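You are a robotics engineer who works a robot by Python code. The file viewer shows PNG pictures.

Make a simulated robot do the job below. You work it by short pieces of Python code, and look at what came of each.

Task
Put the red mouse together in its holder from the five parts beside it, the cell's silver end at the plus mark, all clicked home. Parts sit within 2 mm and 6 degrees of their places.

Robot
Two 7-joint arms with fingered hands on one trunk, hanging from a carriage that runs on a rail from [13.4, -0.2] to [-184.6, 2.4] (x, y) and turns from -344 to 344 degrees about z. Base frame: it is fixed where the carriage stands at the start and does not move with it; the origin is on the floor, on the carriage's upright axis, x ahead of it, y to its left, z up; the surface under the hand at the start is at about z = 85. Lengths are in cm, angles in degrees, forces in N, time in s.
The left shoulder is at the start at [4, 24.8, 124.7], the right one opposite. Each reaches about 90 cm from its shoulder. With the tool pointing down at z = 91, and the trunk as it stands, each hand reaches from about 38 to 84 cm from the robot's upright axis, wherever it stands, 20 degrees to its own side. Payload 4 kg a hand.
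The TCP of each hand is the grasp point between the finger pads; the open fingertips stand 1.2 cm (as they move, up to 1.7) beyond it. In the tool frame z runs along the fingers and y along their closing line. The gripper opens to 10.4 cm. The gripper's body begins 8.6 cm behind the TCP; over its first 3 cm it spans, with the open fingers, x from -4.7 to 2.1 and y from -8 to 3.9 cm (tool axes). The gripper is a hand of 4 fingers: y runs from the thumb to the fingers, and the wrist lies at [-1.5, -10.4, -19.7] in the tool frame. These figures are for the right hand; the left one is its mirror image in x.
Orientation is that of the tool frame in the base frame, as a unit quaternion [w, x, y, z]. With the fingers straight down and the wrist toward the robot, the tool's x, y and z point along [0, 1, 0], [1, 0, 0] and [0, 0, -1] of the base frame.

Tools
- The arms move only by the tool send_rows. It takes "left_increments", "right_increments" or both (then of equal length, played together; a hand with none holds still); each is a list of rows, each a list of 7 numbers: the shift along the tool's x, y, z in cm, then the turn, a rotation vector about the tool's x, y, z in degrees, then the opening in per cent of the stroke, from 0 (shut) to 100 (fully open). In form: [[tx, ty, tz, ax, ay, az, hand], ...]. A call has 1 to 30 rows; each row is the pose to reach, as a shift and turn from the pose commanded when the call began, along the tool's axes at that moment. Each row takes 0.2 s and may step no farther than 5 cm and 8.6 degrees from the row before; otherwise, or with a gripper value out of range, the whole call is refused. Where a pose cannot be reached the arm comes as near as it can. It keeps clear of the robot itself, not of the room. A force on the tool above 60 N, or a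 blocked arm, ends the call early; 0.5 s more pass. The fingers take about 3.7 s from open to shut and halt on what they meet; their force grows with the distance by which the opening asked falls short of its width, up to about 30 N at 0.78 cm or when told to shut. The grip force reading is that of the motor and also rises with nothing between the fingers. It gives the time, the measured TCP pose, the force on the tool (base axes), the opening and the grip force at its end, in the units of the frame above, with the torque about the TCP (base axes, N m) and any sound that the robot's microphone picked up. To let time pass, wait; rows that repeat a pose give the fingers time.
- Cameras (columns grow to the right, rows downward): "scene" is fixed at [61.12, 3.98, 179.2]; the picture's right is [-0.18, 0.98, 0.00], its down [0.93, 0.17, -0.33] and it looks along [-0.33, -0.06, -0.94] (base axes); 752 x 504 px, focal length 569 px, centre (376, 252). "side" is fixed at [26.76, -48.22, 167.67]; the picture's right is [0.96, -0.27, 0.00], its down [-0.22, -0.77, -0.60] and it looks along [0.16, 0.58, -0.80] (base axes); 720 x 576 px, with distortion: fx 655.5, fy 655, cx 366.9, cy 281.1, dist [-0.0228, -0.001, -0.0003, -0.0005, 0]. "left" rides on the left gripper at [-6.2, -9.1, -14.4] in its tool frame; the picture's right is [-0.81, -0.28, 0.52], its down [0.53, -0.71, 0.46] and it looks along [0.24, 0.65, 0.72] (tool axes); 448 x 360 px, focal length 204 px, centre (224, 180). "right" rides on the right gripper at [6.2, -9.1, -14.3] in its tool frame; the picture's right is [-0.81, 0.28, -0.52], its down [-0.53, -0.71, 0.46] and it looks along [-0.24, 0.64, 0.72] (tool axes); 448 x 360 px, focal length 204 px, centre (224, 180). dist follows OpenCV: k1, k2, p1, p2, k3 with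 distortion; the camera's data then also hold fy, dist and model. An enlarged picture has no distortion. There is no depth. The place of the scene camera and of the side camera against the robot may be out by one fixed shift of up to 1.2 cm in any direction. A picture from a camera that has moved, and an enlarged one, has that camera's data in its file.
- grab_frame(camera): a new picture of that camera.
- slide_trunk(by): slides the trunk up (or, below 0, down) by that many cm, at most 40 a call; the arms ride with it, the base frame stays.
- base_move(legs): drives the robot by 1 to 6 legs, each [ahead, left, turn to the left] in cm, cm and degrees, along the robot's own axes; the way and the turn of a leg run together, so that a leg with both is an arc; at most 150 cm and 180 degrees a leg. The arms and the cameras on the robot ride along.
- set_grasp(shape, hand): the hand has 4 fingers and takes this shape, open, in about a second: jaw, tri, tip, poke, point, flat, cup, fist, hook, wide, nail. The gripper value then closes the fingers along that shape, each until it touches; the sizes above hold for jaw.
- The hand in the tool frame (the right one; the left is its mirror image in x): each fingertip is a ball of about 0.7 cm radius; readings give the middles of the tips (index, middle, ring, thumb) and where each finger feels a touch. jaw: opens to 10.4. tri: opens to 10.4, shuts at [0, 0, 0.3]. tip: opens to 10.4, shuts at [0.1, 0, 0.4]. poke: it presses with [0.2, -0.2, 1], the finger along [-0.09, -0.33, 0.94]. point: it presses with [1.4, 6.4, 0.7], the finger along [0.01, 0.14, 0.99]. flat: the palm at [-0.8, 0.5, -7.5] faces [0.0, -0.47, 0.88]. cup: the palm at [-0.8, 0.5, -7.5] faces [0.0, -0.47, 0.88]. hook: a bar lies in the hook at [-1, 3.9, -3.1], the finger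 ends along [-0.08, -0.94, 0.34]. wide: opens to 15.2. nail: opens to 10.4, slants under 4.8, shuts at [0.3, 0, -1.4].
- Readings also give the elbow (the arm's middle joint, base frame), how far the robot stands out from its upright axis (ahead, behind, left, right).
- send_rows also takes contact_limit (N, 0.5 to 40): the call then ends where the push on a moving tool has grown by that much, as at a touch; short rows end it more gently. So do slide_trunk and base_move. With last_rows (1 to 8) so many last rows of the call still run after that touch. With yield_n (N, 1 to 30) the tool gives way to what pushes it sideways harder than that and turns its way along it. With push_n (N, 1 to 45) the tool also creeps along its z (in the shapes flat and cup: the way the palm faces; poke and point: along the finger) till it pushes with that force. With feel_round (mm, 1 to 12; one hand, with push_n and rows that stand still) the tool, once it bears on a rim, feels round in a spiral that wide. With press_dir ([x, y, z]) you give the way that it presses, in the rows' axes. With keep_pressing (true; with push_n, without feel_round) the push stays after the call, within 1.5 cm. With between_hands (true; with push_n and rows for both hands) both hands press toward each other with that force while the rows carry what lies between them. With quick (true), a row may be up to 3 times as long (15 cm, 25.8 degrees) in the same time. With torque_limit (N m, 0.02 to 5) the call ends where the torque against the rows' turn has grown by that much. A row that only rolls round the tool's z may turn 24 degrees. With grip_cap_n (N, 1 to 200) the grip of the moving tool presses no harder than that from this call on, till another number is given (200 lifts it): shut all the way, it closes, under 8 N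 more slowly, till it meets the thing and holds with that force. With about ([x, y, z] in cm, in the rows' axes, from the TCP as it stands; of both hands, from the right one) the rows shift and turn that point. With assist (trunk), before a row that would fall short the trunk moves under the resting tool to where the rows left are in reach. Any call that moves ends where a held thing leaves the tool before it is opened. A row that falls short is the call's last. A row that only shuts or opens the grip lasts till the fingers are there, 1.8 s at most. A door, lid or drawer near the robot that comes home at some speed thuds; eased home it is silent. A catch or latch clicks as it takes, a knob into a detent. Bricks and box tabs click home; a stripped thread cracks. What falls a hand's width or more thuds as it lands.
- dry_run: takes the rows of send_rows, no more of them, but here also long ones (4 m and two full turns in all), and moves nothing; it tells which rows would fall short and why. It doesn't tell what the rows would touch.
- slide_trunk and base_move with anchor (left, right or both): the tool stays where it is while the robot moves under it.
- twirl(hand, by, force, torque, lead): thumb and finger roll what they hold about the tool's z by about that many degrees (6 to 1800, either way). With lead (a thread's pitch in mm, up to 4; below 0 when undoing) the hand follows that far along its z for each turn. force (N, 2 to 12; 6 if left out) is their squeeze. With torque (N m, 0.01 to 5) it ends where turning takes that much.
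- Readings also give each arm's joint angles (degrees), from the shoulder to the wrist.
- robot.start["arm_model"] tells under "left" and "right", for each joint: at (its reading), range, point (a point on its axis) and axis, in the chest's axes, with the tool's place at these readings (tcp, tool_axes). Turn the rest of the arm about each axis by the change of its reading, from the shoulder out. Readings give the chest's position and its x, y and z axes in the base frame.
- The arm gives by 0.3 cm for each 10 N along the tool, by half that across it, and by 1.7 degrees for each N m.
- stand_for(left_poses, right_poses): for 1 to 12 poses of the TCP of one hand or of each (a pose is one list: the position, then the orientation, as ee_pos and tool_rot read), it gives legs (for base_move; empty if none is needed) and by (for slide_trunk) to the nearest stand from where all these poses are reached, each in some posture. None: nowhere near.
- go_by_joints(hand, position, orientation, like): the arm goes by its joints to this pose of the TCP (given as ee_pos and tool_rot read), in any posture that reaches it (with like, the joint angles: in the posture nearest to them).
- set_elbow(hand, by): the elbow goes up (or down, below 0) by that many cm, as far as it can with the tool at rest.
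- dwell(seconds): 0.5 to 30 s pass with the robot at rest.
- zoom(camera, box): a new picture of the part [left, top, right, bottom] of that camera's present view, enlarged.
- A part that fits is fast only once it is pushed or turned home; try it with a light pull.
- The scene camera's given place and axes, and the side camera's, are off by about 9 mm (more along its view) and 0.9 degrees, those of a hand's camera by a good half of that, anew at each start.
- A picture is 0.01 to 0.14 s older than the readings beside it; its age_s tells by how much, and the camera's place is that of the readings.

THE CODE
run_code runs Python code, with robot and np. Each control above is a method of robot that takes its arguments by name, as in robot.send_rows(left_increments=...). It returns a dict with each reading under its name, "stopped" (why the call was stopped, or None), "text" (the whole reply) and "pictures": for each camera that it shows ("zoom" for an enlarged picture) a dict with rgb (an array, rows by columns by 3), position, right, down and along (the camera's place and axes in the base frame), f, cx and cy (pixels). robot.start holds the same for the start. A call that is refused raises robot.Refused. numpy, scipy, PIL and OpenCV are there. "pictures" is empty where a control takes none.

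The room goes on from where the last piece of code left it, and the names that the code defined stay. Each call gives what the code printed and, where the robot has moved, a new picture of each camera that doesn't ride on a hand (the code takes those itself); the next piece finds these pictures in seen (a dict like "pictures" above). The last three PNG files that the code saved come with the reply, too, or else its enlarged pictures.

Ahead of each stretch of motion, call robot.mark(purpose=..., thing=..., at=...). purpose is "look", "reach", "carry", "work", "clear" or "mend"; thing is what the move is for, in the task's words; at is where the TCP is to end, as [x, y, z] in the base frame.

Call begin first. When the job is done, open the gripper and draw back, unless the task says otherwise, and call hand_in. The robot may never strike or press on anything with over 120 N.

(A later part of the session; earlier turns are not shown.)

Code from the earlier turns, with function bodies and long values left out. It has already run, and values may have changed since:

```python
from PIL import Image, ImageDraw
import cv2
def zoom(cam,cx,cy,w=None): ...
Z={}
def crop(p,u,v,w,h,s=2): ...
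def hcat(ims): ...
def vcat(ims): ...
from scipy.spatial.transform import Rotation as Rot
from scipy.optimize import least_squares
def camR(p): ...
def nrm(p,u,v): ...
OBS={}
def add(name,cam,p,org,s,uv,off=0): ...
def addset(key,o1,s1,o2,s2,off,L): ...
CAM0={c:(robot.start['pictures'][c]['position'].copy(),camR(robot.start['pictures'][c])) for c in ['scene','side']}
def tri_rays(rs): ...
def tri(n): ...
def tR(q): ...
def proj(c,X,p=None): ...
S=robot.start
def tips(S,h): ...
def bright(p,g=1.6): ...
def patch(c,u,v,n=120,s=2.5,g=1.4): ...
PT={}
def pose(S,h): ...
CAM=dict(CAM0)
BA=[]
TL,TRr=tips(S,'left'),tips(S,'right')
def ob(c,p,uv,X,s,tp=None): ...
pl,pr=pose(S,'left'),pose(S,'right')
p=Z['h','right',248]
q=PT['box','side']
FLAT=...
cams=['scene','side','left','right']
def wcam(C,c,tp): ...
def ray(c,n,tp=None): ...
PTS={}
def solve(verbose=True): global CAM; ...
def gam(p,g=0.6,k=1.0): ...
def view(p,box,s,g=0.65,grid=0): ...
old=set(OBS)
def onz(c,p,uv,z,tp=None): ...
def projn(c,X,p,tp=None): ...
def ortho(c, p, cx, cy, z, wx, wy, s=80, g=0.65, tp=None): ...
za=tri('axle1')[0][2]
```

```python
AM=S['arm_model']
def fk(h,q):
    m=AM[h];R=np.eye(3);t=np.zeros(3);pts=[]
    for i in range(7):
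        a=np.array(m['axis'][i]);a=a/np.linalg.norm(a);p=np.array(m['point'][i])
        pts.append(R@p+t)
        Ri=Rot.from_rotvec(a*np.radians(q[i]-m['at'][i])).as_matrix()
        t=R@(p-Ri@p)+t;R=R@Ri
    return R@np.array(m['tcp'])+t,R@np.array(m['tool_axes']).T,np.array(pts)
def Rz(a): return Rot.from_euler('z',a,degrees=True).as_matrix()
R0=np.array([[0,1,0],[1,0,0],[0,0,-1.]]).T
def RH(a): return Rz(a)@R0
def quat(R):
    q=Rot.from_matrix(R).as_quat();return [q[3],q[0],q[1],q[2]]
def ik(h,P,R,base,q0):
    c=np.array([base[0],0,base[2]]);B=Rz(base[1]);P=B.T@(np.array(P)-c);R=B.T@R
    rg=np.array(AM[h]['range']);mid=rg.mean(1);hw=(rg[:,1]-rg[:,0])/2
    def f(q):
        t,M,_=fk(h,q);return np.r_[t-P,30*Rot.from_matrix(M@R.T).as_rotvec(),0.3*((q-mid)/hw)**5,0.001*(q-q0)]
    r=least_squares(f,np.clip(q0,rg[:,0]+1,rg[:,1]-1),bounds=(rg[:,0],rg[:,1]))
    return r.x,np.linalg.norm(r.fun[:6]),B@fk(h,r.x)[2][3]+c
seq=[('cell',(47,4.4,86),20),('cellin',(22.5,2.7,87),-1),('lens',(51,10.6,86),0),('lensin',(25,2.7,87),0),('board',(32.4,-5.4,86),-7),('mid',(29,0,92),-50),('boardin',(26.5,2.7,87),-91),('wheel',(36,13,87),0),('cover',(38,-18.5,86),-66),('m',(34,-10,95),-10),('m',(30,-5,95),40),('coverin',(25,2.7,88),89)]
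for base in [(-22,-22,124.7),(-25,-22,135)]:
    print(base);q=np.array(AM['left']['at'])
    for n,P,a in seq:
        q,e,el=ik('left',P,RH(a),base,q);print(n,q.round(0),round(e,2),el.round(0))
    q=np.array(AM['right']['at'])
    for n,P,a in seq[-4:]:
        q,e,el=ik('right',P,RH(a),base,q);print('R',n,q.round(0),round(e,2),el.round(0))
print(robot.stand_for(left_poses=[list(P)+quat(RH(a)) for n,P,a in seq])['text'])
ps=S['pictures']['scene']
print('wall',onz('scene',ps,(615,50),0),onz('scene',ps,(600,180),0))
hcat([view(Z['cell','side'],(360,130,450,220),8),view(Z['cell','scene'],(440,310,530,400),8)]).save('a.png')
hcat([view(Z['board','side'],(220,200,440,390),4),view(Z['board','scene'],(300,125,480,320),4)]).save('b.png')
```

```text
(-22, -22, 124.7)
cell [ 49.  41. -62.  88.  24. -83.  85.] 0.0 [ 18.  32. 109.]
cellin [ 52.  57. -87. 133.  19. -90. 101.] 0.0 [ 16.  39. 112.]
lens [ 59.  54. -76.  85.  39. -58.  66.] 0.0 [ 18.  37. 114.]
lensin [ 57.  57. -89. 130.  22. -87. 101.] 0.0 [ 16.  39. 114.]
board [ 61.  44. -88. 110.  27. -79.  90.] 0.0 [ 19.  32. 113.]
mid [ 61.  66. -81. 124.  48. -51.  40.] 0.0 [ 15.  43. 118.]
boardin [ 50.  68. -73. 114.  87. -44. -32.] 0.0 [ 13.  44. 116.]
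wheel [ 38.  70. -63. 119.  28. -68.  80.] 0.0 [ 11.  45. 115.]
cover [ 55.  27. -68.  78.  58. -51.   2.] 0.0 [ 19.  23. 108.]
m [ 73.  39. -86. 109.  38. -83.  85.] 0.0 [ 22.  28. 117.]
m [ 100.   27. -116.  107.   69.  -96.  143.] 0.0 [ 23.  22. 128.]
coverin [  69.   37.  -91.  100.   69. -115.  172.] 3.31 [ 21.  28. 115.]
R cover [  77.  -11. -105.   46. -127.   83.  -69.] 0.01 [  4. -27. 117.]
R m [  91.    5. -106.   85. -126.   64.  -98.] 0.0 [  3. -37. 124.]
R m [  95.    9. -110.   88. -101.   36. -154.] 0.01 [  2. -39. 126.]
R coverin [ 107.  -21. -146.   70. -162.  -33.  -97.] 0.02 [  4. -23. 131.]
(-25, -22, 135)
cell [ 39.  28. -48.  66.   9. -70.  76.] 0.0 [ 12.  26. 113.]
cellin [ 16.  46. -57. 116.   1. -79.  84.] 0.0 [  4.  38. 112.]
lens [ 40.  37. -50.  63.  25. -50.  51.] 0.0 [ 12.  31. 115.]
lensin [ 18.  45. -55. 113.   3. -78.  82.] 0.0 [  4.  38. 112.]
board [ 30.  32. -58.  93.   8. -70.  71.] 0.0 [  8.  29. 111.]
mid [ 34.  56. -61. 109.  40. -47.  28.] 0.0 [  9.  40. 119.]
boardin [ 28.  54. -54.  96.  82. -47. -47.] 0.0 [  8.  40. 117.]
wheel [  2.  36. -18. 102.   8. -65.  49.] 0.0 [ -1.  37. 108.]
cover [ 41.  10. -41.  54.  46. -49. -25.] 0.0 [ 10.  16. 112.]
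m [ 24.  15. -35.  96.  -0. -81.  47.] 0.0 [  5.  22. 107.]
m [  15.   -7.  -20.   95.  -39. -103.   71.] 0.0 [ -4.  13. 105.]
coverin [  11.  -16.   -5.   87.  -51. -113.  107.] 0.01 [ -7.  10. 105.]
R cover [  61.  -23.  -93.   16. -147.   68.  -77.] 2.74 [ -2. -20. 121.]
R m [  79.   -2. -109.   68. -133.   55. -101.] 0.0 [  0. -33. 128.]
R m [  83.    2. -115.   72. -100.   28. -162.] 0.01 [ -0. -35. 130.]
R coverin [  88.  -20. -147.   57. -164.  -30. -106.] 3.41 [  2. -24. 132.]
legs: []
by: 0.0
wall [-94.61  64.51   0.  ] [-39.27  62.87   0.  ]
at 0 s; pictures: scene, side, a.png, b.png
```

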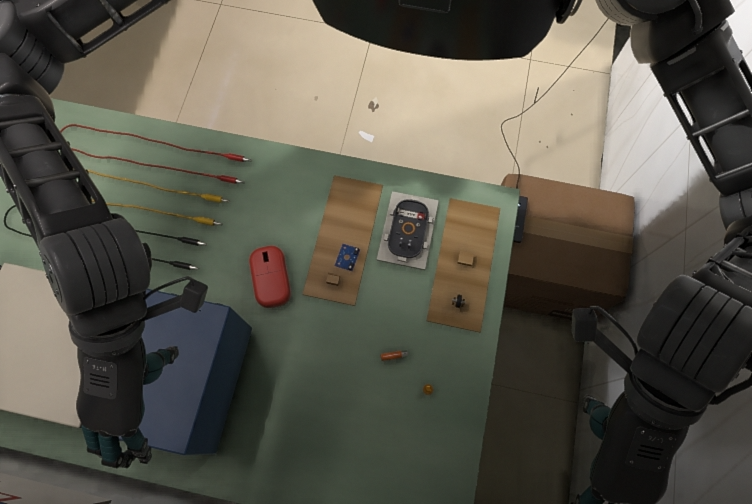

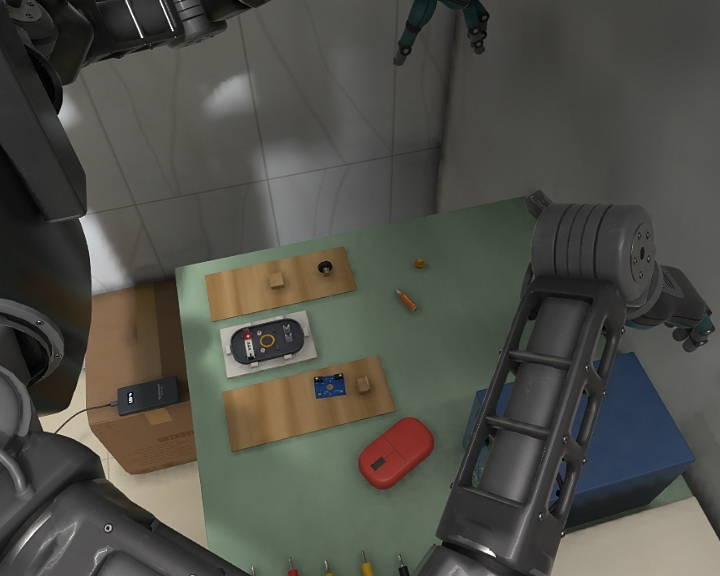

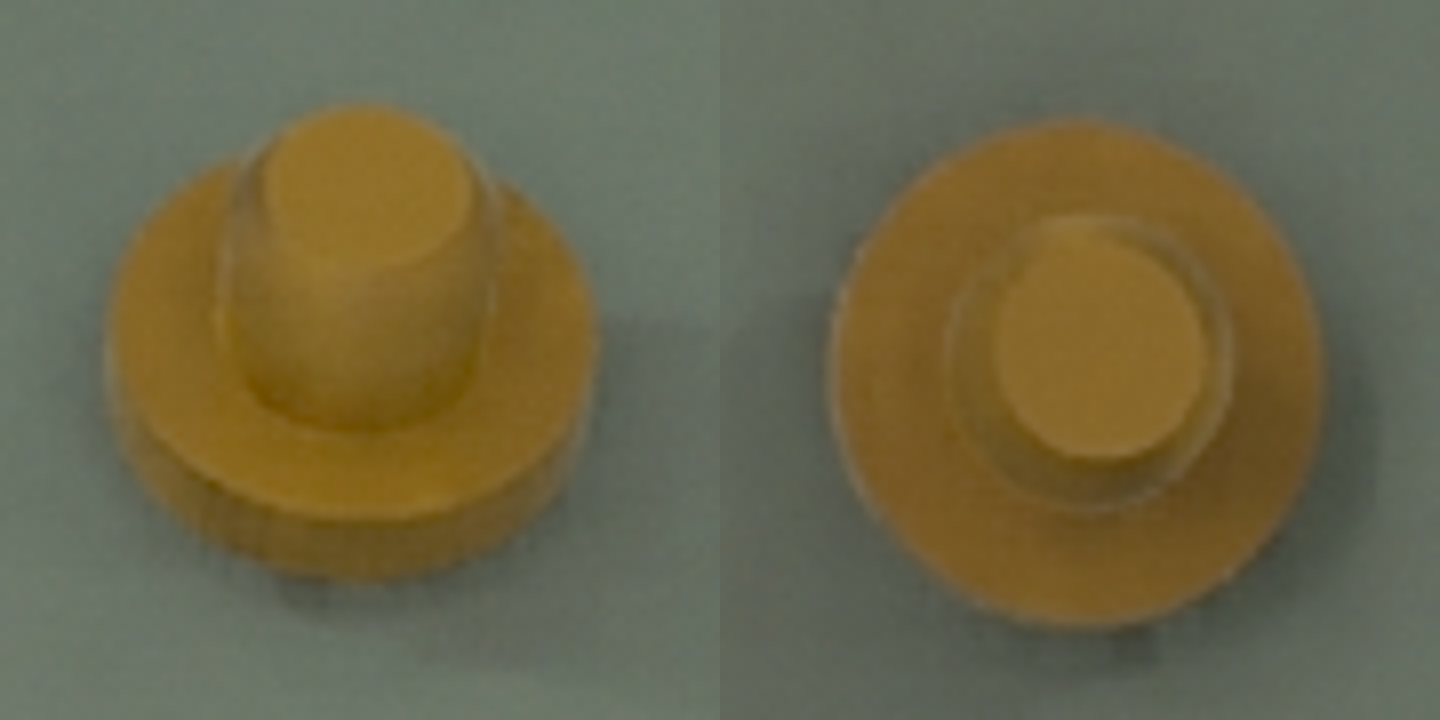

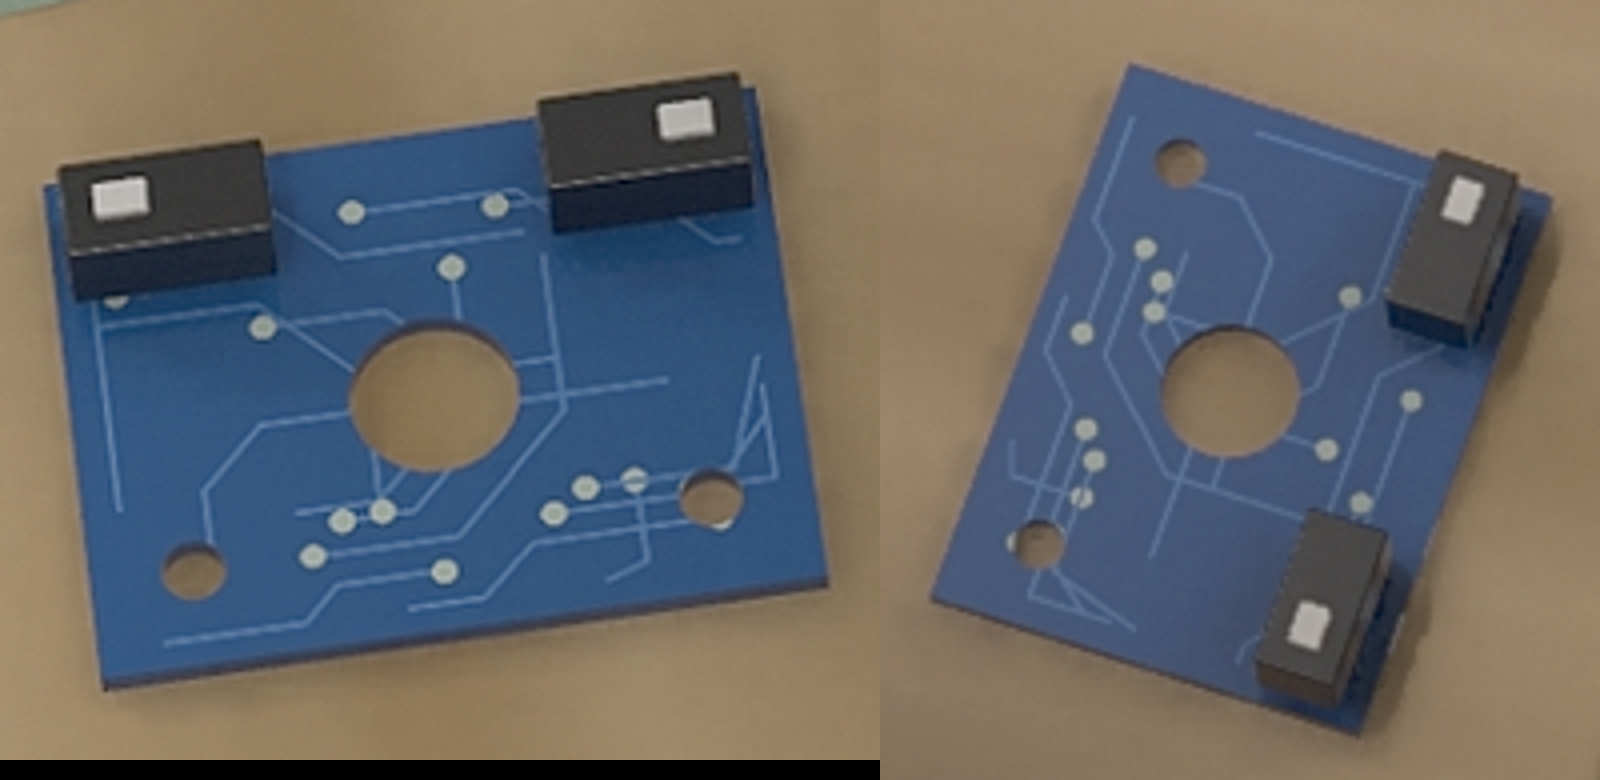

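```python
old=set(OBS)
L=[('pad0',(351,212),(1411,401)),('pad1',(495,206),(1361,503)),('pad2',(452,267),(1326,449)),('pad3',(262,327),(1350,297)),('pad4',(313,556),(1145,248)),('pad5',(342,521),(1161,281)),('pad6',(382,511),(1154,311)),('pad7',(444,571),(1081,333)),('pad8',(554,513),(1086,429)),('pad9',(586,487),(1094,460)),('pad10',(634,479),(1081,497)),
('H1',(194,571),(1181,163)),('H2',(711,497),(1039,544)),('HC',(434,395),(1230,391)),
('sw1a',(68,252),(1441,150)),('sw1b',(59,167),(1519,174)),('sw1c',(261,140),(1467,330)),('sw1d',(271,224),(1387,306)),
('sw2a',(549,185),(1309,508)),('sw2b',(538,100),(1388,532)),('sw2c',(738,72),(1335,686)),('sw2d',(751,157),(1255,662)),('bt1',(120,196),(1463,200)),('bt2',(686,117),(1310,623))]
for n,a,b in L:
    add(n,'side',Z['board','side'],(220,200),4,a);add(n,'scene',Z['board','scene'],(300,125),4,b,880)
for n,a,b in [('ltop',(368,185),(1101,347)),('lfl',(353,328),(1078,372))]:
    add(n,'side',Z['cell','side'],(360,130),8,a);add(n,'scene',Z['cell','scene'],(440,310),8,b,720)
for n in OBS:
    if n not in old:
        print(n,*tri(n))
        for c in OBS[n]: BA.append((c,None,OBS[n][c],n,0.025))
for base in [(-27,-20,124.7),(-28,0,124.7),(-25,-20,130)]:
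    print(base);q=np.array(AM['left']['at'])
    for n,P,a in seq[:8]+[('m',(37,0,92),45),('m',(37,-10,92),80),('cover',(38,-18.5,86),114),('m',(34,-10,95),50),('m',(30,-5,95),-20),('coverin',(25,2.7,88),-91)]:
        q,e,el=ik('left',P,RH(a),base,q);print(n,q.round(0),round(e,2),el.round(0))
    for n,P,a in [('cover',(38,-18.5,86),-66),('coverL',(38,-18.5,86),-110),('coverL',(38,-18.5,86),-156)]:
        q,e,el=ik('left',P,RH(a),base,q);print(n,q.round(0),round(e,2),el.round(0))
    q=np.array(AM['right']['at'])
    for n,P,a in seq[-4:]:
        q,e,el=ik('right',P,RH(a),base,q);print('R',n,q.round(0),round(e,2),el.round(0))
```

```text
pad0 [32.06 -5.37 85.32] 0.010771569427030335
pad1 [32.88 -5.56 85.31] 0.006016616206706668
pad2 [32.54 -5.89 85.33] 0.006085915730982226
pad3 [31.38 -5.96 85.32] 0.011479574483984328
pad4 [31.32 -7.47 85.32] 0.005504203031825441
pad5 [31.53 -7.3  85.32] 0.009562901864510271
pad6 [31.77 -7.3  85.33] 0.006010345894540362
pad7 [32.03 -7.78 85.32] 0.011126142769363283
pad8 [32.73 -7.59 85.32] 0.006645286725218648
pad9 [32.94 -7.48 85.33] 0.00604691099739751
pad10 [33.23 -7.51 85.33] 0.009978817211425215
H1 [30.63 -7.36 85.3 ] 0.0034729802734245682
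H2 [33.62 -7.73 85.31] 0.004764594360326223
HC [32.24 -6.65 85.3 ] 0.0061872548017936286
sw1a [30.37 -5.49 85.92] 0.011714158858968883
sw1b [30.44 -4.92 85.9 ] 0.001954536265933516
sw1c [31.63 -5.04 85.83] 0.010271091422016376
sw1d [31.56 -5.62 85.87] 0.02464927092150071
sw2a [33.17 -5.84 85.93] 0.013434303727106018
sw2b [33.24 -5.27 85.91] 0.0028580507187841325
sw2c [34.41 -5.4  85.88] 0.0024099013685285947
sw2d [34.35 -5.98 85.91] 0.011464428675762322
bt1 [30.74 -5.25 86.  ] 0.006570525423926501
bt2 [34.03 -5.66 86.  ] 0.0015445870853552205
ltop [51.2  10.63 86.01] 0.0027987710014946697
lfl [51.21 10.63 85.24] 0.010535558665035635
(-27, -20, 124.7)
cell [ 50.  31. -55.  72.  20. -78.  74.] 0.0 [ 12.  28. 108.]
cellin [ 50.  54. -79. 125.  21. -85.  92.] 0.0 [  9.  39. 111.]
lens [ 60.  44. -71.  69.  41. -55.  55.] 0.0 [ 13.  33. 113.]
lensin [ 56.  54. -84. 121.  25. -83.  93.] 0.0 [ 11.  39. 113.]
board [ 61.  40. -83. 100.  29. -74.  82.] 0.0 [ 14.  31. 112.]
mid [ 61.  60. -77. 113.  55. -50.  29.] 0.0 [ 10.  41. 116.]
boardin [ 49.  59. -67. 102.  91. -51. -41.] 0.0 [  8.  42. 113.]
wheel [ 36.  61. -54. 108.  30. -68.  69.] 0.0 [  6.  43. 111.]
m [  86.   32. -105.   87.   57.  -94.  125.] 0.0 [ 18.  26. 122.]
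m [  87.   -1. -114.   41.   84. -101.  142.] 0.0 [ 14.   8. 122.]
cover [  76.  -16.  -96.   10.   77. -102.  161.] 7.78 [  9.   1. 117.]
m [  96.   12. -114.   75.   74.  -94.  133.] 0.0 [ 17.  15. 127.]
m [ 82.  47. -96. 112.  44. -68.  76.] 0.0 [ 15.  34. 121.]
coverin [ 56.  62. -76. 106.  93. -47. -38.] 0.0 [  9.  43. 116.]
cover [ 64.  20. -76.  61.  73. -45.  -9.] 0.0 [ 15.  20. 112.]
coverL [ 71.  -3. -61.  12.  95. -71. -87.] 0.34 [ 13.   7. 115.]
coverL [  73.   -5.  -70.   11.   96.  -90. -123.] 6.26 [ 12.   6. 117.]
R cover [  72.  -23.  -95.   17. -136.   76.  -82.] 0.64 [ -1. -19. 115.]
R m [  88.    2. -104.   73. -124.   61. -106.] 0.0 [ -1. -34. 123.]
R m [  90.    7. -106.   77.  -96.   38. -165.] 0.01 [ -1. -37. 124.]
R coverin [ 102.  -21. -147.   59. -164.  -39.  -95.] 1.07 [  1. -23. 128.]
(-28, 0, 124.7)
cell [ 70.  -8. -76.  23.  33. -58.  64.] 0.01 [  6.  17. 114.]
cellin [ 62.  29. -89. 107.  26. -79.  83.] 0.0 [  2.  38. 111.]
lens [ 72.  -5. -73.  11.  53. -40.  25.] 0.54 [  7.  19. 116.]
lensin [ 61.  28. -85. 102.  26. -78.  79.] 0.0 [  2.  37. 110.]
board [ 63.  11. -83.  76.  30. -67.  67.] 0.0 [  5.  28. 110.]
mid [ 64.  29. -76.  91.  60. -55.  12.] 0.0 [  3.  38. 112.]
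boardin [ 56.  26. -68.  78.  88. -64. -52.] 0.0 [  2.  37. 109.]
wheel [ 47.  28. -57.  86.  25. -69.  49.] 0.0 [ -1.  38. 105.]
m [ 78.  -1. -94.  57.  46. -90. 106.] 0.0 [  8.  21. 118.]
m [ 77. -23. -90.  26.  51. -99. 128.] 5.64 [  4.   9. 118.]
cover [ 74. -23. -90.  27.  66. -98. 163.] 15.35 [  4.   9. 117.]
m [ 81. -20. -95.  37.  51. -94. 109.] 0.02 [  5.  11. 120.]
m [ 77.  19. -90.  90.  46. -65.  60.] 0.0 [  7.  32. 118.]
coverin [ 58.  29. -70.  83.  89. -63. -48.] 0.0 [  2.  38. 110.]
cover [ 71. -23. -82.  11.  97. -44. -45.] 2.16 [  3.  10. 116.]
coverL [ 72. -21. -79.  11. 107. -64. -90.] 7.82 [  4.  10. 116.]
coverL [  75.  -23.  -85.   11.  106.  -83. -125.] 13.63 [  4.   9. 117.]
R cover [  81.   16. -108.   61. -122.   85.  -60.] 0.0 [  7. -31. 119.]
R m [  91.   30. -107.   94. -128.   67.  -93.] 0.0 [  6. -38. 125.]
R m [  94.   35. -110.   97. -110.   39. -146.] 0.0 [  4. -41. 125.]
R coverin [ 107.    5. -147.   82. -164.  -24.  -99.] 1.59 [  8. -26. 132.]
(-25, -20, 130)
cell [ 43.  29. -51.  71.  13. -75.  75.] 0.0 [ 12.  27. 110.]
cellin [ 32.  50. -68. 122.  10. -84.  88.] 0.0 [  7.  39. 111.]
lens [ 49.  41. -60.  68.  32. -54.  55.] 0.0 [ 13.  33. 114.]
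lensin [ 38.  50. -73. 118.  14. -82.  90.] 0.0 [  9.  39. 113.]
board [ 47.  37. -75.  98.  19. -73.  79.] 0.0 [ 13.  31. 112.]
mid [ 51.  59. -74. 113.  46. -48.  32.] 0.0 [ 11.  41. 118.]
boardin [ 41.  57. -65. 101.  86. -47. -42.] 0.0 [  9.  41. 116.]
wheel [ 21.  55. -42. 106.  20. -67.  66.] 0.0 [  5.  43. 112.]
m [  77.   31. -100.   87.   49.  -94.  127.] 0.0 [ 19.  26. 123.]
m [  81.   -1. -111.   43.   78. -100.  145.] 0.0 [ 16.   8. 124.]
cover [ 70. -17. -87.  10.  65. -99. 162.] 7.83 [ 10.   1. 120.]
m [  88.   12. -112.   76.   68.  -94.  137.] 0.0 [ 19.  15. 128.]
m [ 74.  47. -96. 112.  36. -67.  80.] 0.0 [ 17.  34. 123.]
coverin [ 50.  61. -77. 105.  89. -42. -39.] 0.0 [ 10.  42. 119.]
cover [ 59.  19. -76.  60.  68. -41.  -9.] 0.0 [ 16.  20. 114.]
coverL [ 66.  -3. -60.  12.  94. -67. -90.] 0.35 [ 14.   7. 118.]
coverL [  69.   -6.  -69.   11.   94.  -86. -125.] 6.17 [ 13.   6. 119.]
R cover [  67.  -23.  -98.   16. -137.   72.  -79.] 0.48 [  0. -19. 118.]
R m [  85.    3. -108.   75. -129.   59. -100.] 0.0 [  1. -35. 126.]
R m [  89.    6. -113.   79. -101.   32. -158.] 0.01 [  1. -37. 128.]
R coverin [  97.  -19. -147.   62. -164.  -32. -100.] 1.69 [  3. -23. 131.]
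at 0 s; pictures: none, as the robot has not moved
```

```python
from scipy.spatial.transform import Slerp
from scipy.interpolate import PchipInterpolator
ST=dict(robot.start)
def upd(r,h='left',show=True):
    ST.update({k:v for k,v in r.items() if k!='pictures'})
    if show:
        o='right' if h=='left' else 'left'
        print('\n'.join(l for l in r['text'].split('\n') if not l.startswith((o+'_','chest axes','stands out','trunk travel'))))
        t,R=pose(ST,h);print('heading',round(np.degrees(np.arctan2(R[1,1],R[0,1])),2),'zaxis',R[:,2].round(3),'tips',tips(ST,h)[[0,3]].round(2).tolist())
    return r
def mkrows(h,poses):
    t,R=pose(ST,h)
    return [list(map(float,np.r_[R.T@(np.array(P)-t),Rot.from_matrix(R.T@M).as_rotvec(degrees=True),g])) for P,M,g in poses]
def path(h,wps,g,step=3.0,astep=6.5,nmin=2,ease=True):
    # wps: list of (P,R); smooth path with eased ends
    t,R=pose(ST,h);Ps=np.array([t]+[w[0] for w in wps],float);Rs=Rot.from_matrix([R]+[w[1] for w in wps])
    d=np.maximum(np.linalg.norm(np.diff(Ps,axis=0),axis=1)/step,np.degrees((Rs[:-1].inv()*Rs[1:]).magnitude())/astep)+1e-3
    s=np.r_[0,np.cumsum(d)];n=max(nmin,int(np.ceil(s[-1]*1.15)))
    w=np.ones(n)
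    if ease and n>=5: w[0]=w[-1]=.35;w[1]=w[-2]=.7;
    u=np.cumsum(w)/w.sum()*s[-1];u[-1]=s[-1]
    f=PchipInterpolator(s,Ps);sl=Slerp(s,Rs)
    return [(f(x),sl(x).as_matrix(),g) for x in u]
def send(h,poses,show=True,**kw): return upd(robot.send_rows(**{h+'_increments':mkrows(h,poses)},**kw),h,show)
def raw(h,rows,show=True,**kw): return upd(robot.send_rows(**{h+'_increments':[list(map(float,r)) for r in rows]},**kw),h,show)
def dry(h,poses): print(robot.dry_run(**{h+'_increments':mkrows(h,poses)})['text'])
solve(0)
robot.mark(purpose='reach',thing='cell',at=[47.0,4.4,88.5])
r=upd(robot.base_move(legs=[[-24,0,-20]]))
r=upd(robot.set_grasp(shape='tip',hand='left'))
```

```text
24.429522006423415 [[ 0.19  0.31 -1.33]
 [ 0.15 -0.53  0.74]
 [-0.36 -0.49  0.56]
 [-0.52  0.53 -0.07]
 [-0.14  0.41  0.27]
 [-0.11  0.05 -0.05]
 [ 0.01  0.08 -0.64]
 [-0.14 -0.06 -0.05]
 [-0.13 -0.13 -0.56]]
time: 2.3
left_ee_pos: [39.52, 6.01, 112.01]
left_tool_rot: [0.001, 0.817, 0.577, -0.001]
left_ft_force: [0.4, 0.2, -0.6]
left_wrist_torque: [0.0, -0.04, -0.02]
left_width: 10.35
left_grip_force: 0.0
left_shape: jaw
left_fingertips: [[-0.63, 5.75, 0.35], [1.15, 5.92, 0.4], [2.77, 5.95, 0.0], [-0.11, -5.92, 0.2]]
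left_joint angles: [53.2, 45.7, -31.8, 109.5, 47.3, -96.1, 36.1]
left_elbow: [14.7, 36.31, 112.36]
robot x, y, heading: [-24.13, 0.44, -19.7]
chest position: [-23.93, 0.32, 124.78]
heading -19.54 zaxis [-0. -0. -1.] tips [[44.73, 3.49, 111.66], [33.9, 7.89, 111.81]]
time: 3.2
left_ee_pos: [39.49, 5.97, 111.9]
left_tool_rot: [0.001, 0.817, 0.577, -0.001]
left_ft_force: [-0.2, -0.7, 0.2]
left_wrist_torque: [-0.01, -0.02, -0.01]
left_width: 10.33
left_grip_force: 0.1
left_shape: tip
left_fingertips: [[-0.02, 5.85, 0.32], [0.92, -0.29, -4.58], [2.52, -0.86, -5.0], [-0.11, -5.92, 0.2]]
left_joint angles: [53.2, 45.7, -31.8, 109.5, 47.3, -96.1, 36.1]
left_elbow: [14.61, 36.5, 112.69]
robot x, y, heading: [-24.17, 0.45, -19.7]
chest position: [-24.0, 0.3, 124.69]
heading -19.54 zaxis [-0. -0. -1.] tips [[45.0, 3.99, 111.58], [33.87, 7.85, 111.7]]
at 3 s; pictures: scene, side
```

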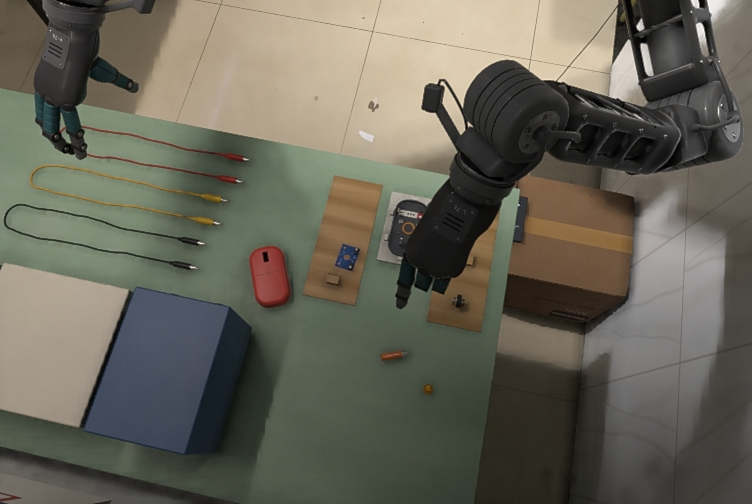

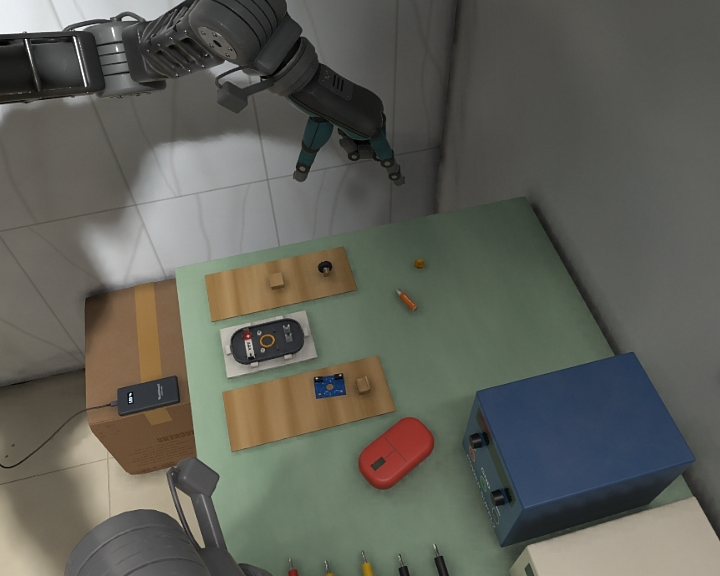

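```python
SZ={'scene':(752,504),'side':(720,576),'left':(448,360),'right':(448,360)}
def zat(c,X,k=6):
    tp=pose(ST,c) if c in('left','right') else None
    P=robot.start['pictures'][c];u,v=projn(c,X,P,tp);W,H=SZ[c];w=W/k;h=H/k
    u=np.clip(u,w/2,W-w/2);v=np.clip(v,h/2,H-h/2)
    p=zoom(c,float(u),float(v),w);p['tp']=tp;p['c']=c;p['ST']=dict(ST);return p
def mark(p,Xs=(),box=None,s=1,g=.65,balls=(),lines=()):
    if box is None: box=(0,0,p['rgb'].shape[1],p['rgb'].shape[0])
    im=view(p,box,s,g);d=ImageDraw.Draw(im);c=p['c']
    pr=lambda X:(projn(c,X,p,p['tp'])-box[:2])*s
    for X in Xs:
        a=pr(X);d.ellipse([a[0]-2,a[1]-2,a[0]+2,a[1]+2],outline='red')
    for X in balls:
        o,_=wcam(CAM,c,p['tp']);n=(X-o)/np.linalg.norm(X-o);e1=np.cross(n,[0,0,1.]);e1/=np.linalg.norm(e1);e2=np.cross(n,e1)
        for t in np.linspace(0,2*np.pi,24,endpoint=False):
            a=pr(X+.7*(np.cos(t)*e1+np.sin(t)*e2));d.ellipse([a[0]-1,a[1]-1,a[0]+1,a[1]+1],fill='yellow')
    for Ln in lines: d.line([tuple(pr(X)) for X in Ln],fill='cyan')
    return im
A1=[zat('left',PTS['ltop']),zat('left',PTS['cellplus']),zat('side',ST['left_ee_pos'],5),zat('scene',tips(ST,'left')[0])]
vcat([hcat([mark(p,[PTS['ltop'],PTS['cellplus']],s=1.6) for p in A1[:2]]),hcat([mark(p,balls=tips(ST,'left')[[0,3]]) for p in A1[2:]])]).save('a.png')
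cellC=np.array([47.02,4.45,85.39])
ps=path('left',[(cellC+[0,0,6],RH(20)),(cellC+[0,0,2.6],RH(20))],22,step=2.2)
print(len(ps));r=send('left',ps)
A2=[zat('left',cellC+[0,0,1],4),zat('side',cellC+[0,0,2]),zat('left',PTS['ltop']),zat('scene',cellC)]
ims=[mark(p,[PTS['ltop'],PTS['cellplus']],s=1.6 if p['c']=='left' else 1,balls=tips(ST,'left')[[0,3]]) for p in A2]
vcat([hcat(ims[:2]),hcat(ims[2:])]).save('b.png')
```

```text
14
time: 6.4
left_ee_pos: [47.04, 4.46, 88.24]
left_tool_rot: [0.001, 0.576, 0.818, 0.001]
left_ft_force: [0.7, -0.4, 0.9]
left_wrist_torque: [0.01, 0.01, 0.0]
left_width: 2.42
left_grip_force: 0.0
left_shape: tip
left_fingertips: [[-0.03, 1.8, 0.38], [0.9, -0.3, -4.72], [2.43, -0.73, -5.49], [0.03, -2.03, 0.36]]
left_joint angles: [43.5, 29.9, -44.9, 81.8, 13.5, -85.8, 70.7]
left_elbow: [13.59, 28.57, 104.77]
left joints allow a turn about the tool's z of: [130.0, -80.0]
robot x, y, heading: [-24.17, 0.45, -19.7]
chest position: [-24.0, 0.3, 124.65]
heading 19.7 zaxis [ 0.  0. -1.] tips [[48.75, 5.04, 87.87], [45.12, 3.8, 87.87]]
at 6 s; pictures: scene, side, a.png, b.png
```

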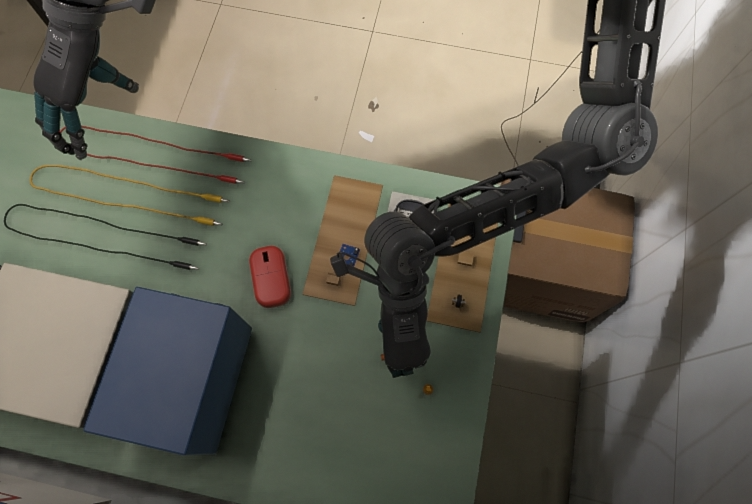

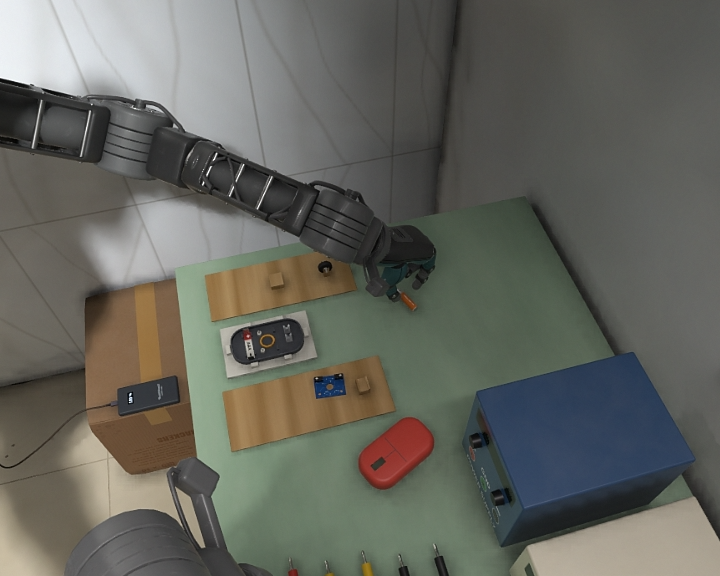

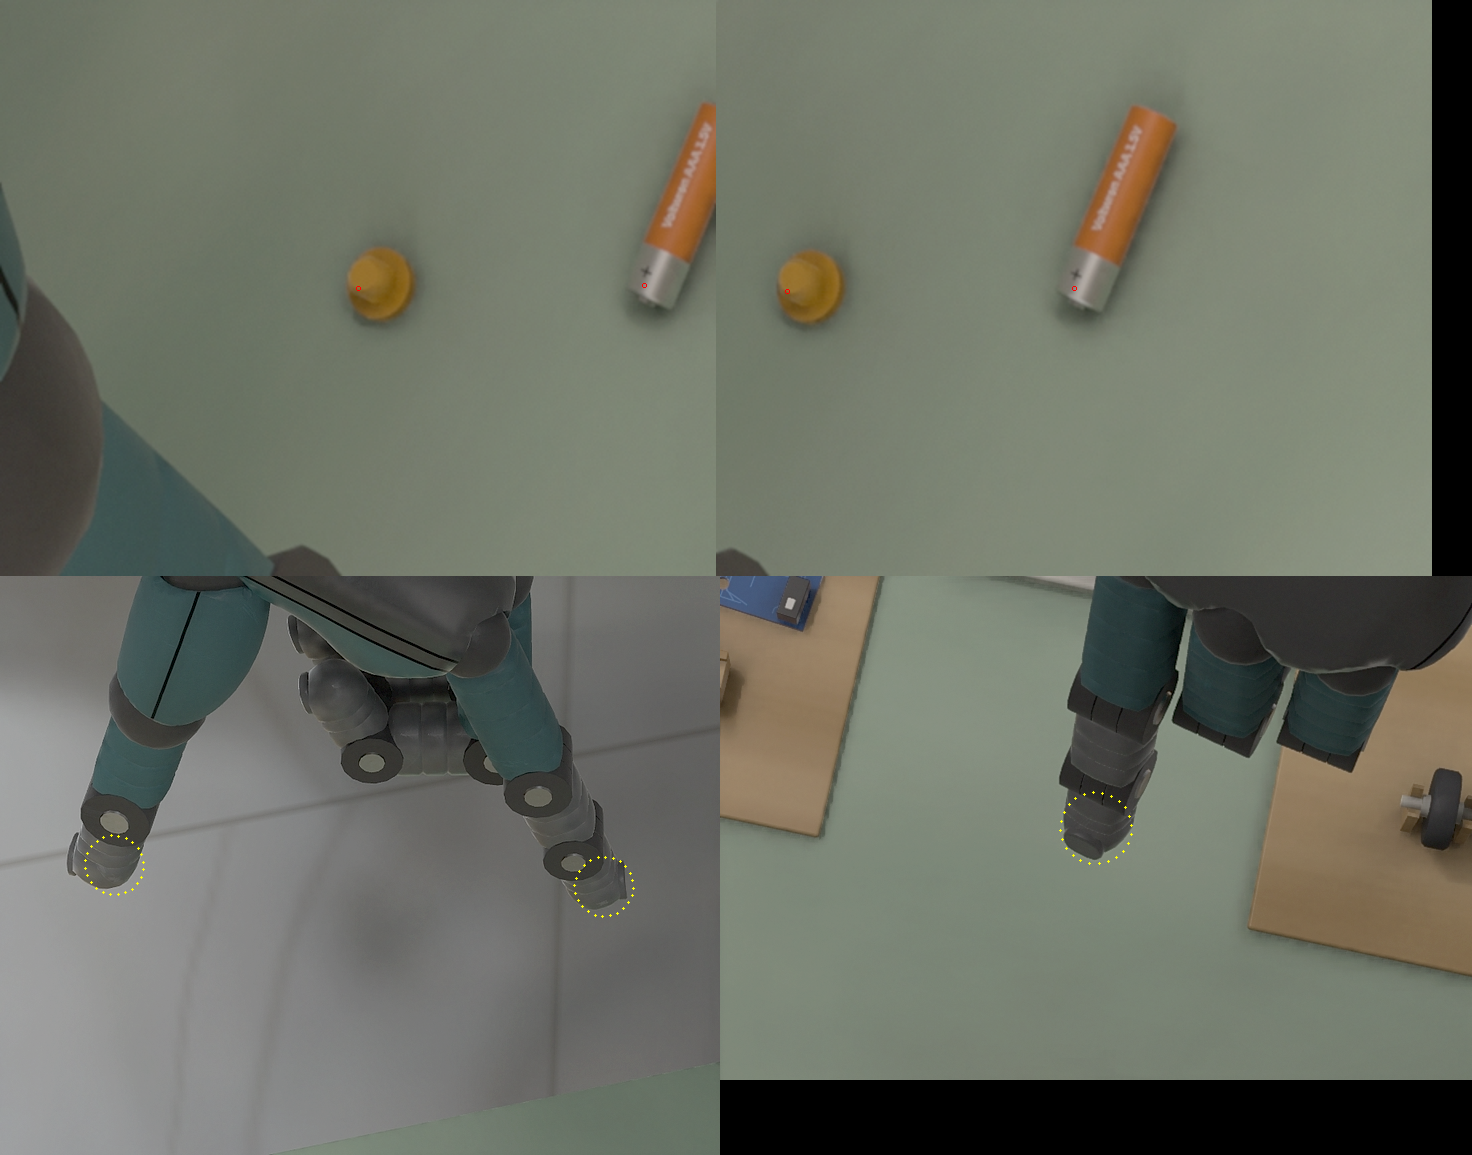

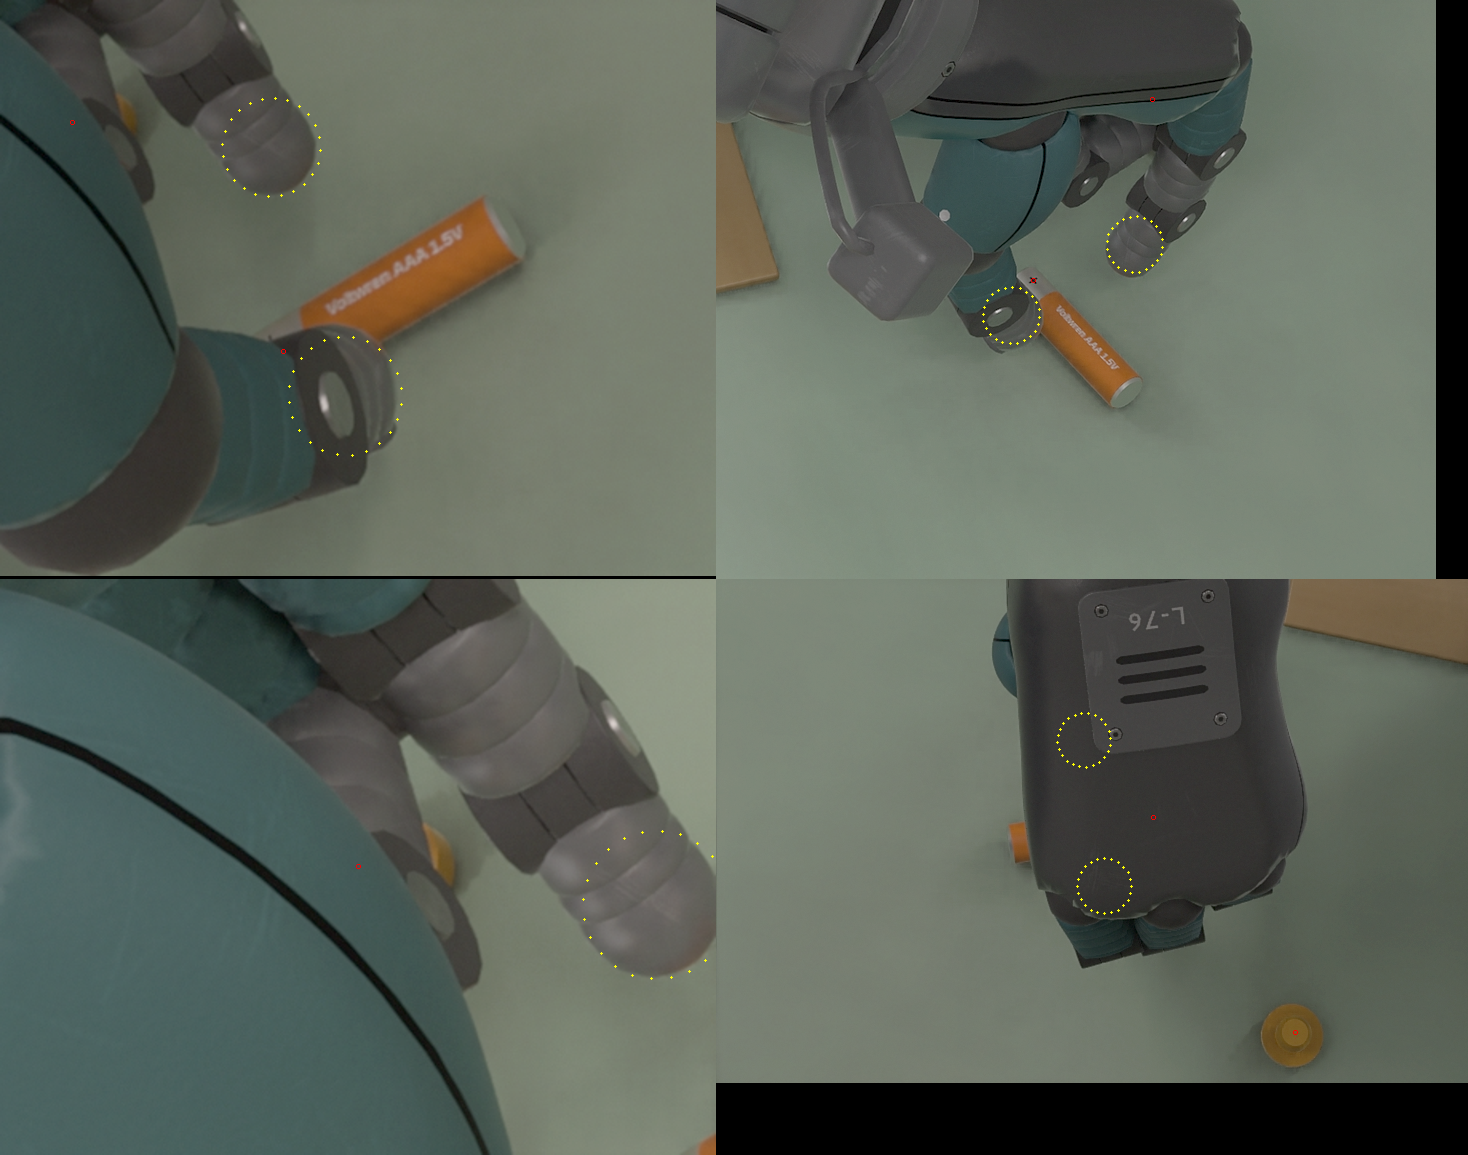

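```python
from scipy.sparse import lil_matrix
POSES={'l0':pl,'r0':pr}
# new obs list: (cam, poseid|None, n, target, sigma); target: name | ('T',poseid,xyz in tool)
BB=[]
for c,tp,n,P,s in BA:
    pid=None if tp is None else ('l0' if c=='left' else 'r0')
    if not isinstance(P,str):
        k='l0' if P[1]>0 else 'r0';P=('T',k,POSES[k][1].T@(P-POSES[k][0]))
    BB.append((c,pid,n,P,s))
def ob2(p,uv,tgt,sg,s=1,org=(0,0),h='left'):
    pid=h[0]+str(p['ST']['time']);POSES[pid]=pose(p['ST'],h)
    if isinstance(tgt,int): tgt=('T',pid,np.array(p['ST'][h+'_fingertips'][tgt]))
    BB.append((p['c'],pid if p['c']==h else None,nrm(p,org[0]+uv[0]/s,org[1]+uv[1]/s),tgt,sg))
ob2(A1[0],(364,281),'ltop',.04,1.6);ob2(A1[0],(379,284),'lfl',.04,1.6);ob2(A1[1],(360,274),'cellplus',.03,1.6)
ob2(A1[2],(108,282),3,.07);ob2(A1[2],(599,304),0,.07);ob2(A1[3],(378,246),0,.07)
ob2(A2[0],(268,147),0,.04,1.6);ob2(A2[0],(340,394),3,.07,1.6);ob2(A2[0],(507,229),'cellm',.04,1.6)
ob2(A2[1],(419,249),0,.05);ob2(A2[1],(296,319),3,.07);ob2(A2[1],(411,393),'cellm',.03)
BB.append(('scene',None,nrm(Z['cell','scene'],186+36/2,62+207/2),'cellm',.05))
FLAT.append(([n for n in OBS if n[0]=='B'],.02))
PC={}
def solve2(show=()):
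    global CAM
    names=sorted({b[3] for b in BB if isinstance(b[3],str)});pids=sorted(POSES)
    X0=np.array([PTS[n] if n in PTS else tri_rays([ray(b[0],b[2],POSES.get(b[1])) for b in BB if isinstance(b[3],str) and b[3]==n])[0] for n in names])
    ix={n:i for i,n in enumerate(names)};m=27+6*len(pids)
    rv=lambda v:cv2.Rodrigues(np.radians(v))[0]
    def un(x):
        C={c:(CAM0[c][0]+x[6*i:6*i+3]+(x[24:27] if i<2 else 0),rv(x[6*i+3:6*i+6])@CAM0[c][1]) for i,c in enumerate(cams)}
        Q={k:(POSES[k][0]+x[27+6*i:30+6*i],rv(x[30+6*i:33+6*i])@POSES[k][1]) for i,k in enumerate(pids)}
        return C,Q,x[m:].reshape(-1,3)
    def f(x):
        C,Q,X=un(x);r=[]
        for c,pid,n,P,s in BB:
            o,R=wcam(C,c,Q.get(pid));W=X[ix[P]] if isinstance(P,str) else Q[P[1]][0]+Q[P[1]][1]@P[2]
            q=(W-o)@R;r.append((q[:2]-n*q[2])/s)
        for i in range(4):
            k=1 if i<2 else .55
            r+=[x[6*i:6*i+3]/(.7*k),x[6*i+3:6*i+6]/(.6*k)]
        r.append(x[24:27]/.6)
        r.append((x[27:m].reshape(-1,6)/[.08,.08,.08,.15,.15,.15]).ravel())
        for L,s in FLAT:
            z=np.array([X[ix[n],2] for n in L]);r.append((z-z.mean())/s)
        return np.concatenate(r)
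    res=least_squares(f,np.r_[np.zeros(m),X0.ravel()],max_nfev=8)
    CAM,Q,X=un(res.x);PC.update(Q);sd=np.sqrt(np.diag(np.linalg.inv(res.jac.T@res.jac)))
    PTS.update({n:X[ix[n]] for n in names})
    print('cost',res.cost)
    for i,k in enumerate(pids): print(k,res.x[27+6*i:33+6*i])
    for k,b in enumerate(BB):
        e=res.fun[2*k:2*k+2]
        if np.abs(e).max()>2: print('res',b[0],b[1],b[3],e*b[4])
    for n in show: print(n,X[ix[n]],sd[m+3*ix[n]:m+3+3*ix[n]])
import time;t0=time.time()
solve2(['cellm','cellplus','ltop','lfl','ringc','plus','HC','axle1','lj']); print(time.time()-t0)
```

```text
cost 31.647227515779857
l0 [ 0.02 -0.05 -0.01 -0.03 -0.08  0.06]
l3.2 [-0.05  0.07  0.08  0.1   0.02 -0.04]
l6.4 [ 0.03 -0.07 -0.04 -0.    0.01 -0.01]
r0 [-0.    0.05 -0.02 -0.   -0.   -0.01]
cellm [47.85  2.38 85.44] [0.07 0.09 0.14]
cellplus [46.5   5.94 86.03] [0.06 0.09 0.13]
ltop [51.24 10.61 86.05] [0.07 0.09 0.14]
lfl [51.25 10.58 85.34] [0.07 0.09 0.14]
ringc [25.38  2.66 86.08] [0.08 0.11 0.15]
plus [22.83  4.33 85.85] [0.08 0.11 0.14]
HC [32.36 -6.67 85.39] [0.07 0.09 0.14]
axle1 [36.5  11.93 86.62] [0.07 0.1  0.14]
lj [ 38.18 -18.58  87.12] [0.08 0.08 0.14]
2.05835223197937
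at 6 s; pictures: none, as the robot has not moved
```

```python
def line(P0,P1,n,R,g): return [(np.array(P0)+(np.array(P1)-np.array(P0))*(i+1)/n,R,g) for i in range(n)]
xy=np.array([47.09,4.47])+0.07*np.array([.94,.34])-[0.03,-0.07]
t,_=pose(ST,'left')
robot.mark(purpose='reach',thing='cell',at=[xy[0],xy[1],86.05])
ps=line(t,[*xy,86.45],4,RH(20),18)+line([*xy,86.45],[*xy,85.8],10,RH(20),18)
r=send('left',ps,contact_limit=2)
def look(X,k=4,name='a.png',Xs=(),lines=(),h='left',scene=False):
    A=[zat(h,X,k),zat('side',X)]+([zat('scene',X)] if scene else [])
    ims=[mark(A[0],Xs,s=2,balls=tips(ST,h)[[0,3]],lines=lines)]
    for p in A[1:]:
        u,v=projn(p['c'],X,p).round().astype(int);p['box']=(int(u-150),int(v-144),int(u+150),int(v+144))
        ims.append(mark(p,Xs,box=p['box'],s=2.5,balls=tips(ST,h)[[0,3]],lines=lines))
    hcat(ims[:2]).save(name)
    if scene: ims[2].save('s'+name)
    return A
A3=look(np.array([47.09,4.47,85.6]))
```

```text
time: 8.8
left_ee_pos: [47.04, 4.59, 86.06]
left_tool_rot: [0.002, 0.571, 0.821, 0.0]
left_ft_force: [-0.7, 0.1, 0.4]
left_wrist_torque: [0.03, 0.01, -0.02]
left_width: 1.88
left_grip_force: 0.0
left_shape: tip
left_fingertips: [[-0.06, 1.59, 0.42], [0.82, -0.44, -4.77], [2.49, -0.69, -5.57], [0.01, -1.77, 0.35]]
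left_touch: [[-0.26, 1.77, 1.17], -, -, -]
left_joint angles: [42.4, 29.3, -45.2, 79.9, 12.3, -83.7, 71.7]
left_elbow: [13.03, 28.31, 104.06]
left joints allow a turn about the tool's z of: [130.0, -70.0]
robot x, y, heading: [-24.17, 0.45, -19.7]
chest position: [-23.99, 0.29, 124.65]
stopped in row 9 (left hand): the force on the tool changed by as much as was asked; the commanded pose now lies on the row's line, as far along as the tool got
heading 20.36 zaxis [ 0. -0. -1.] tips [[48.55, 5.09, 85.64], [45.38, 3.98, 85.71]]
at 9 s; pictures: scene, side, a.png
```

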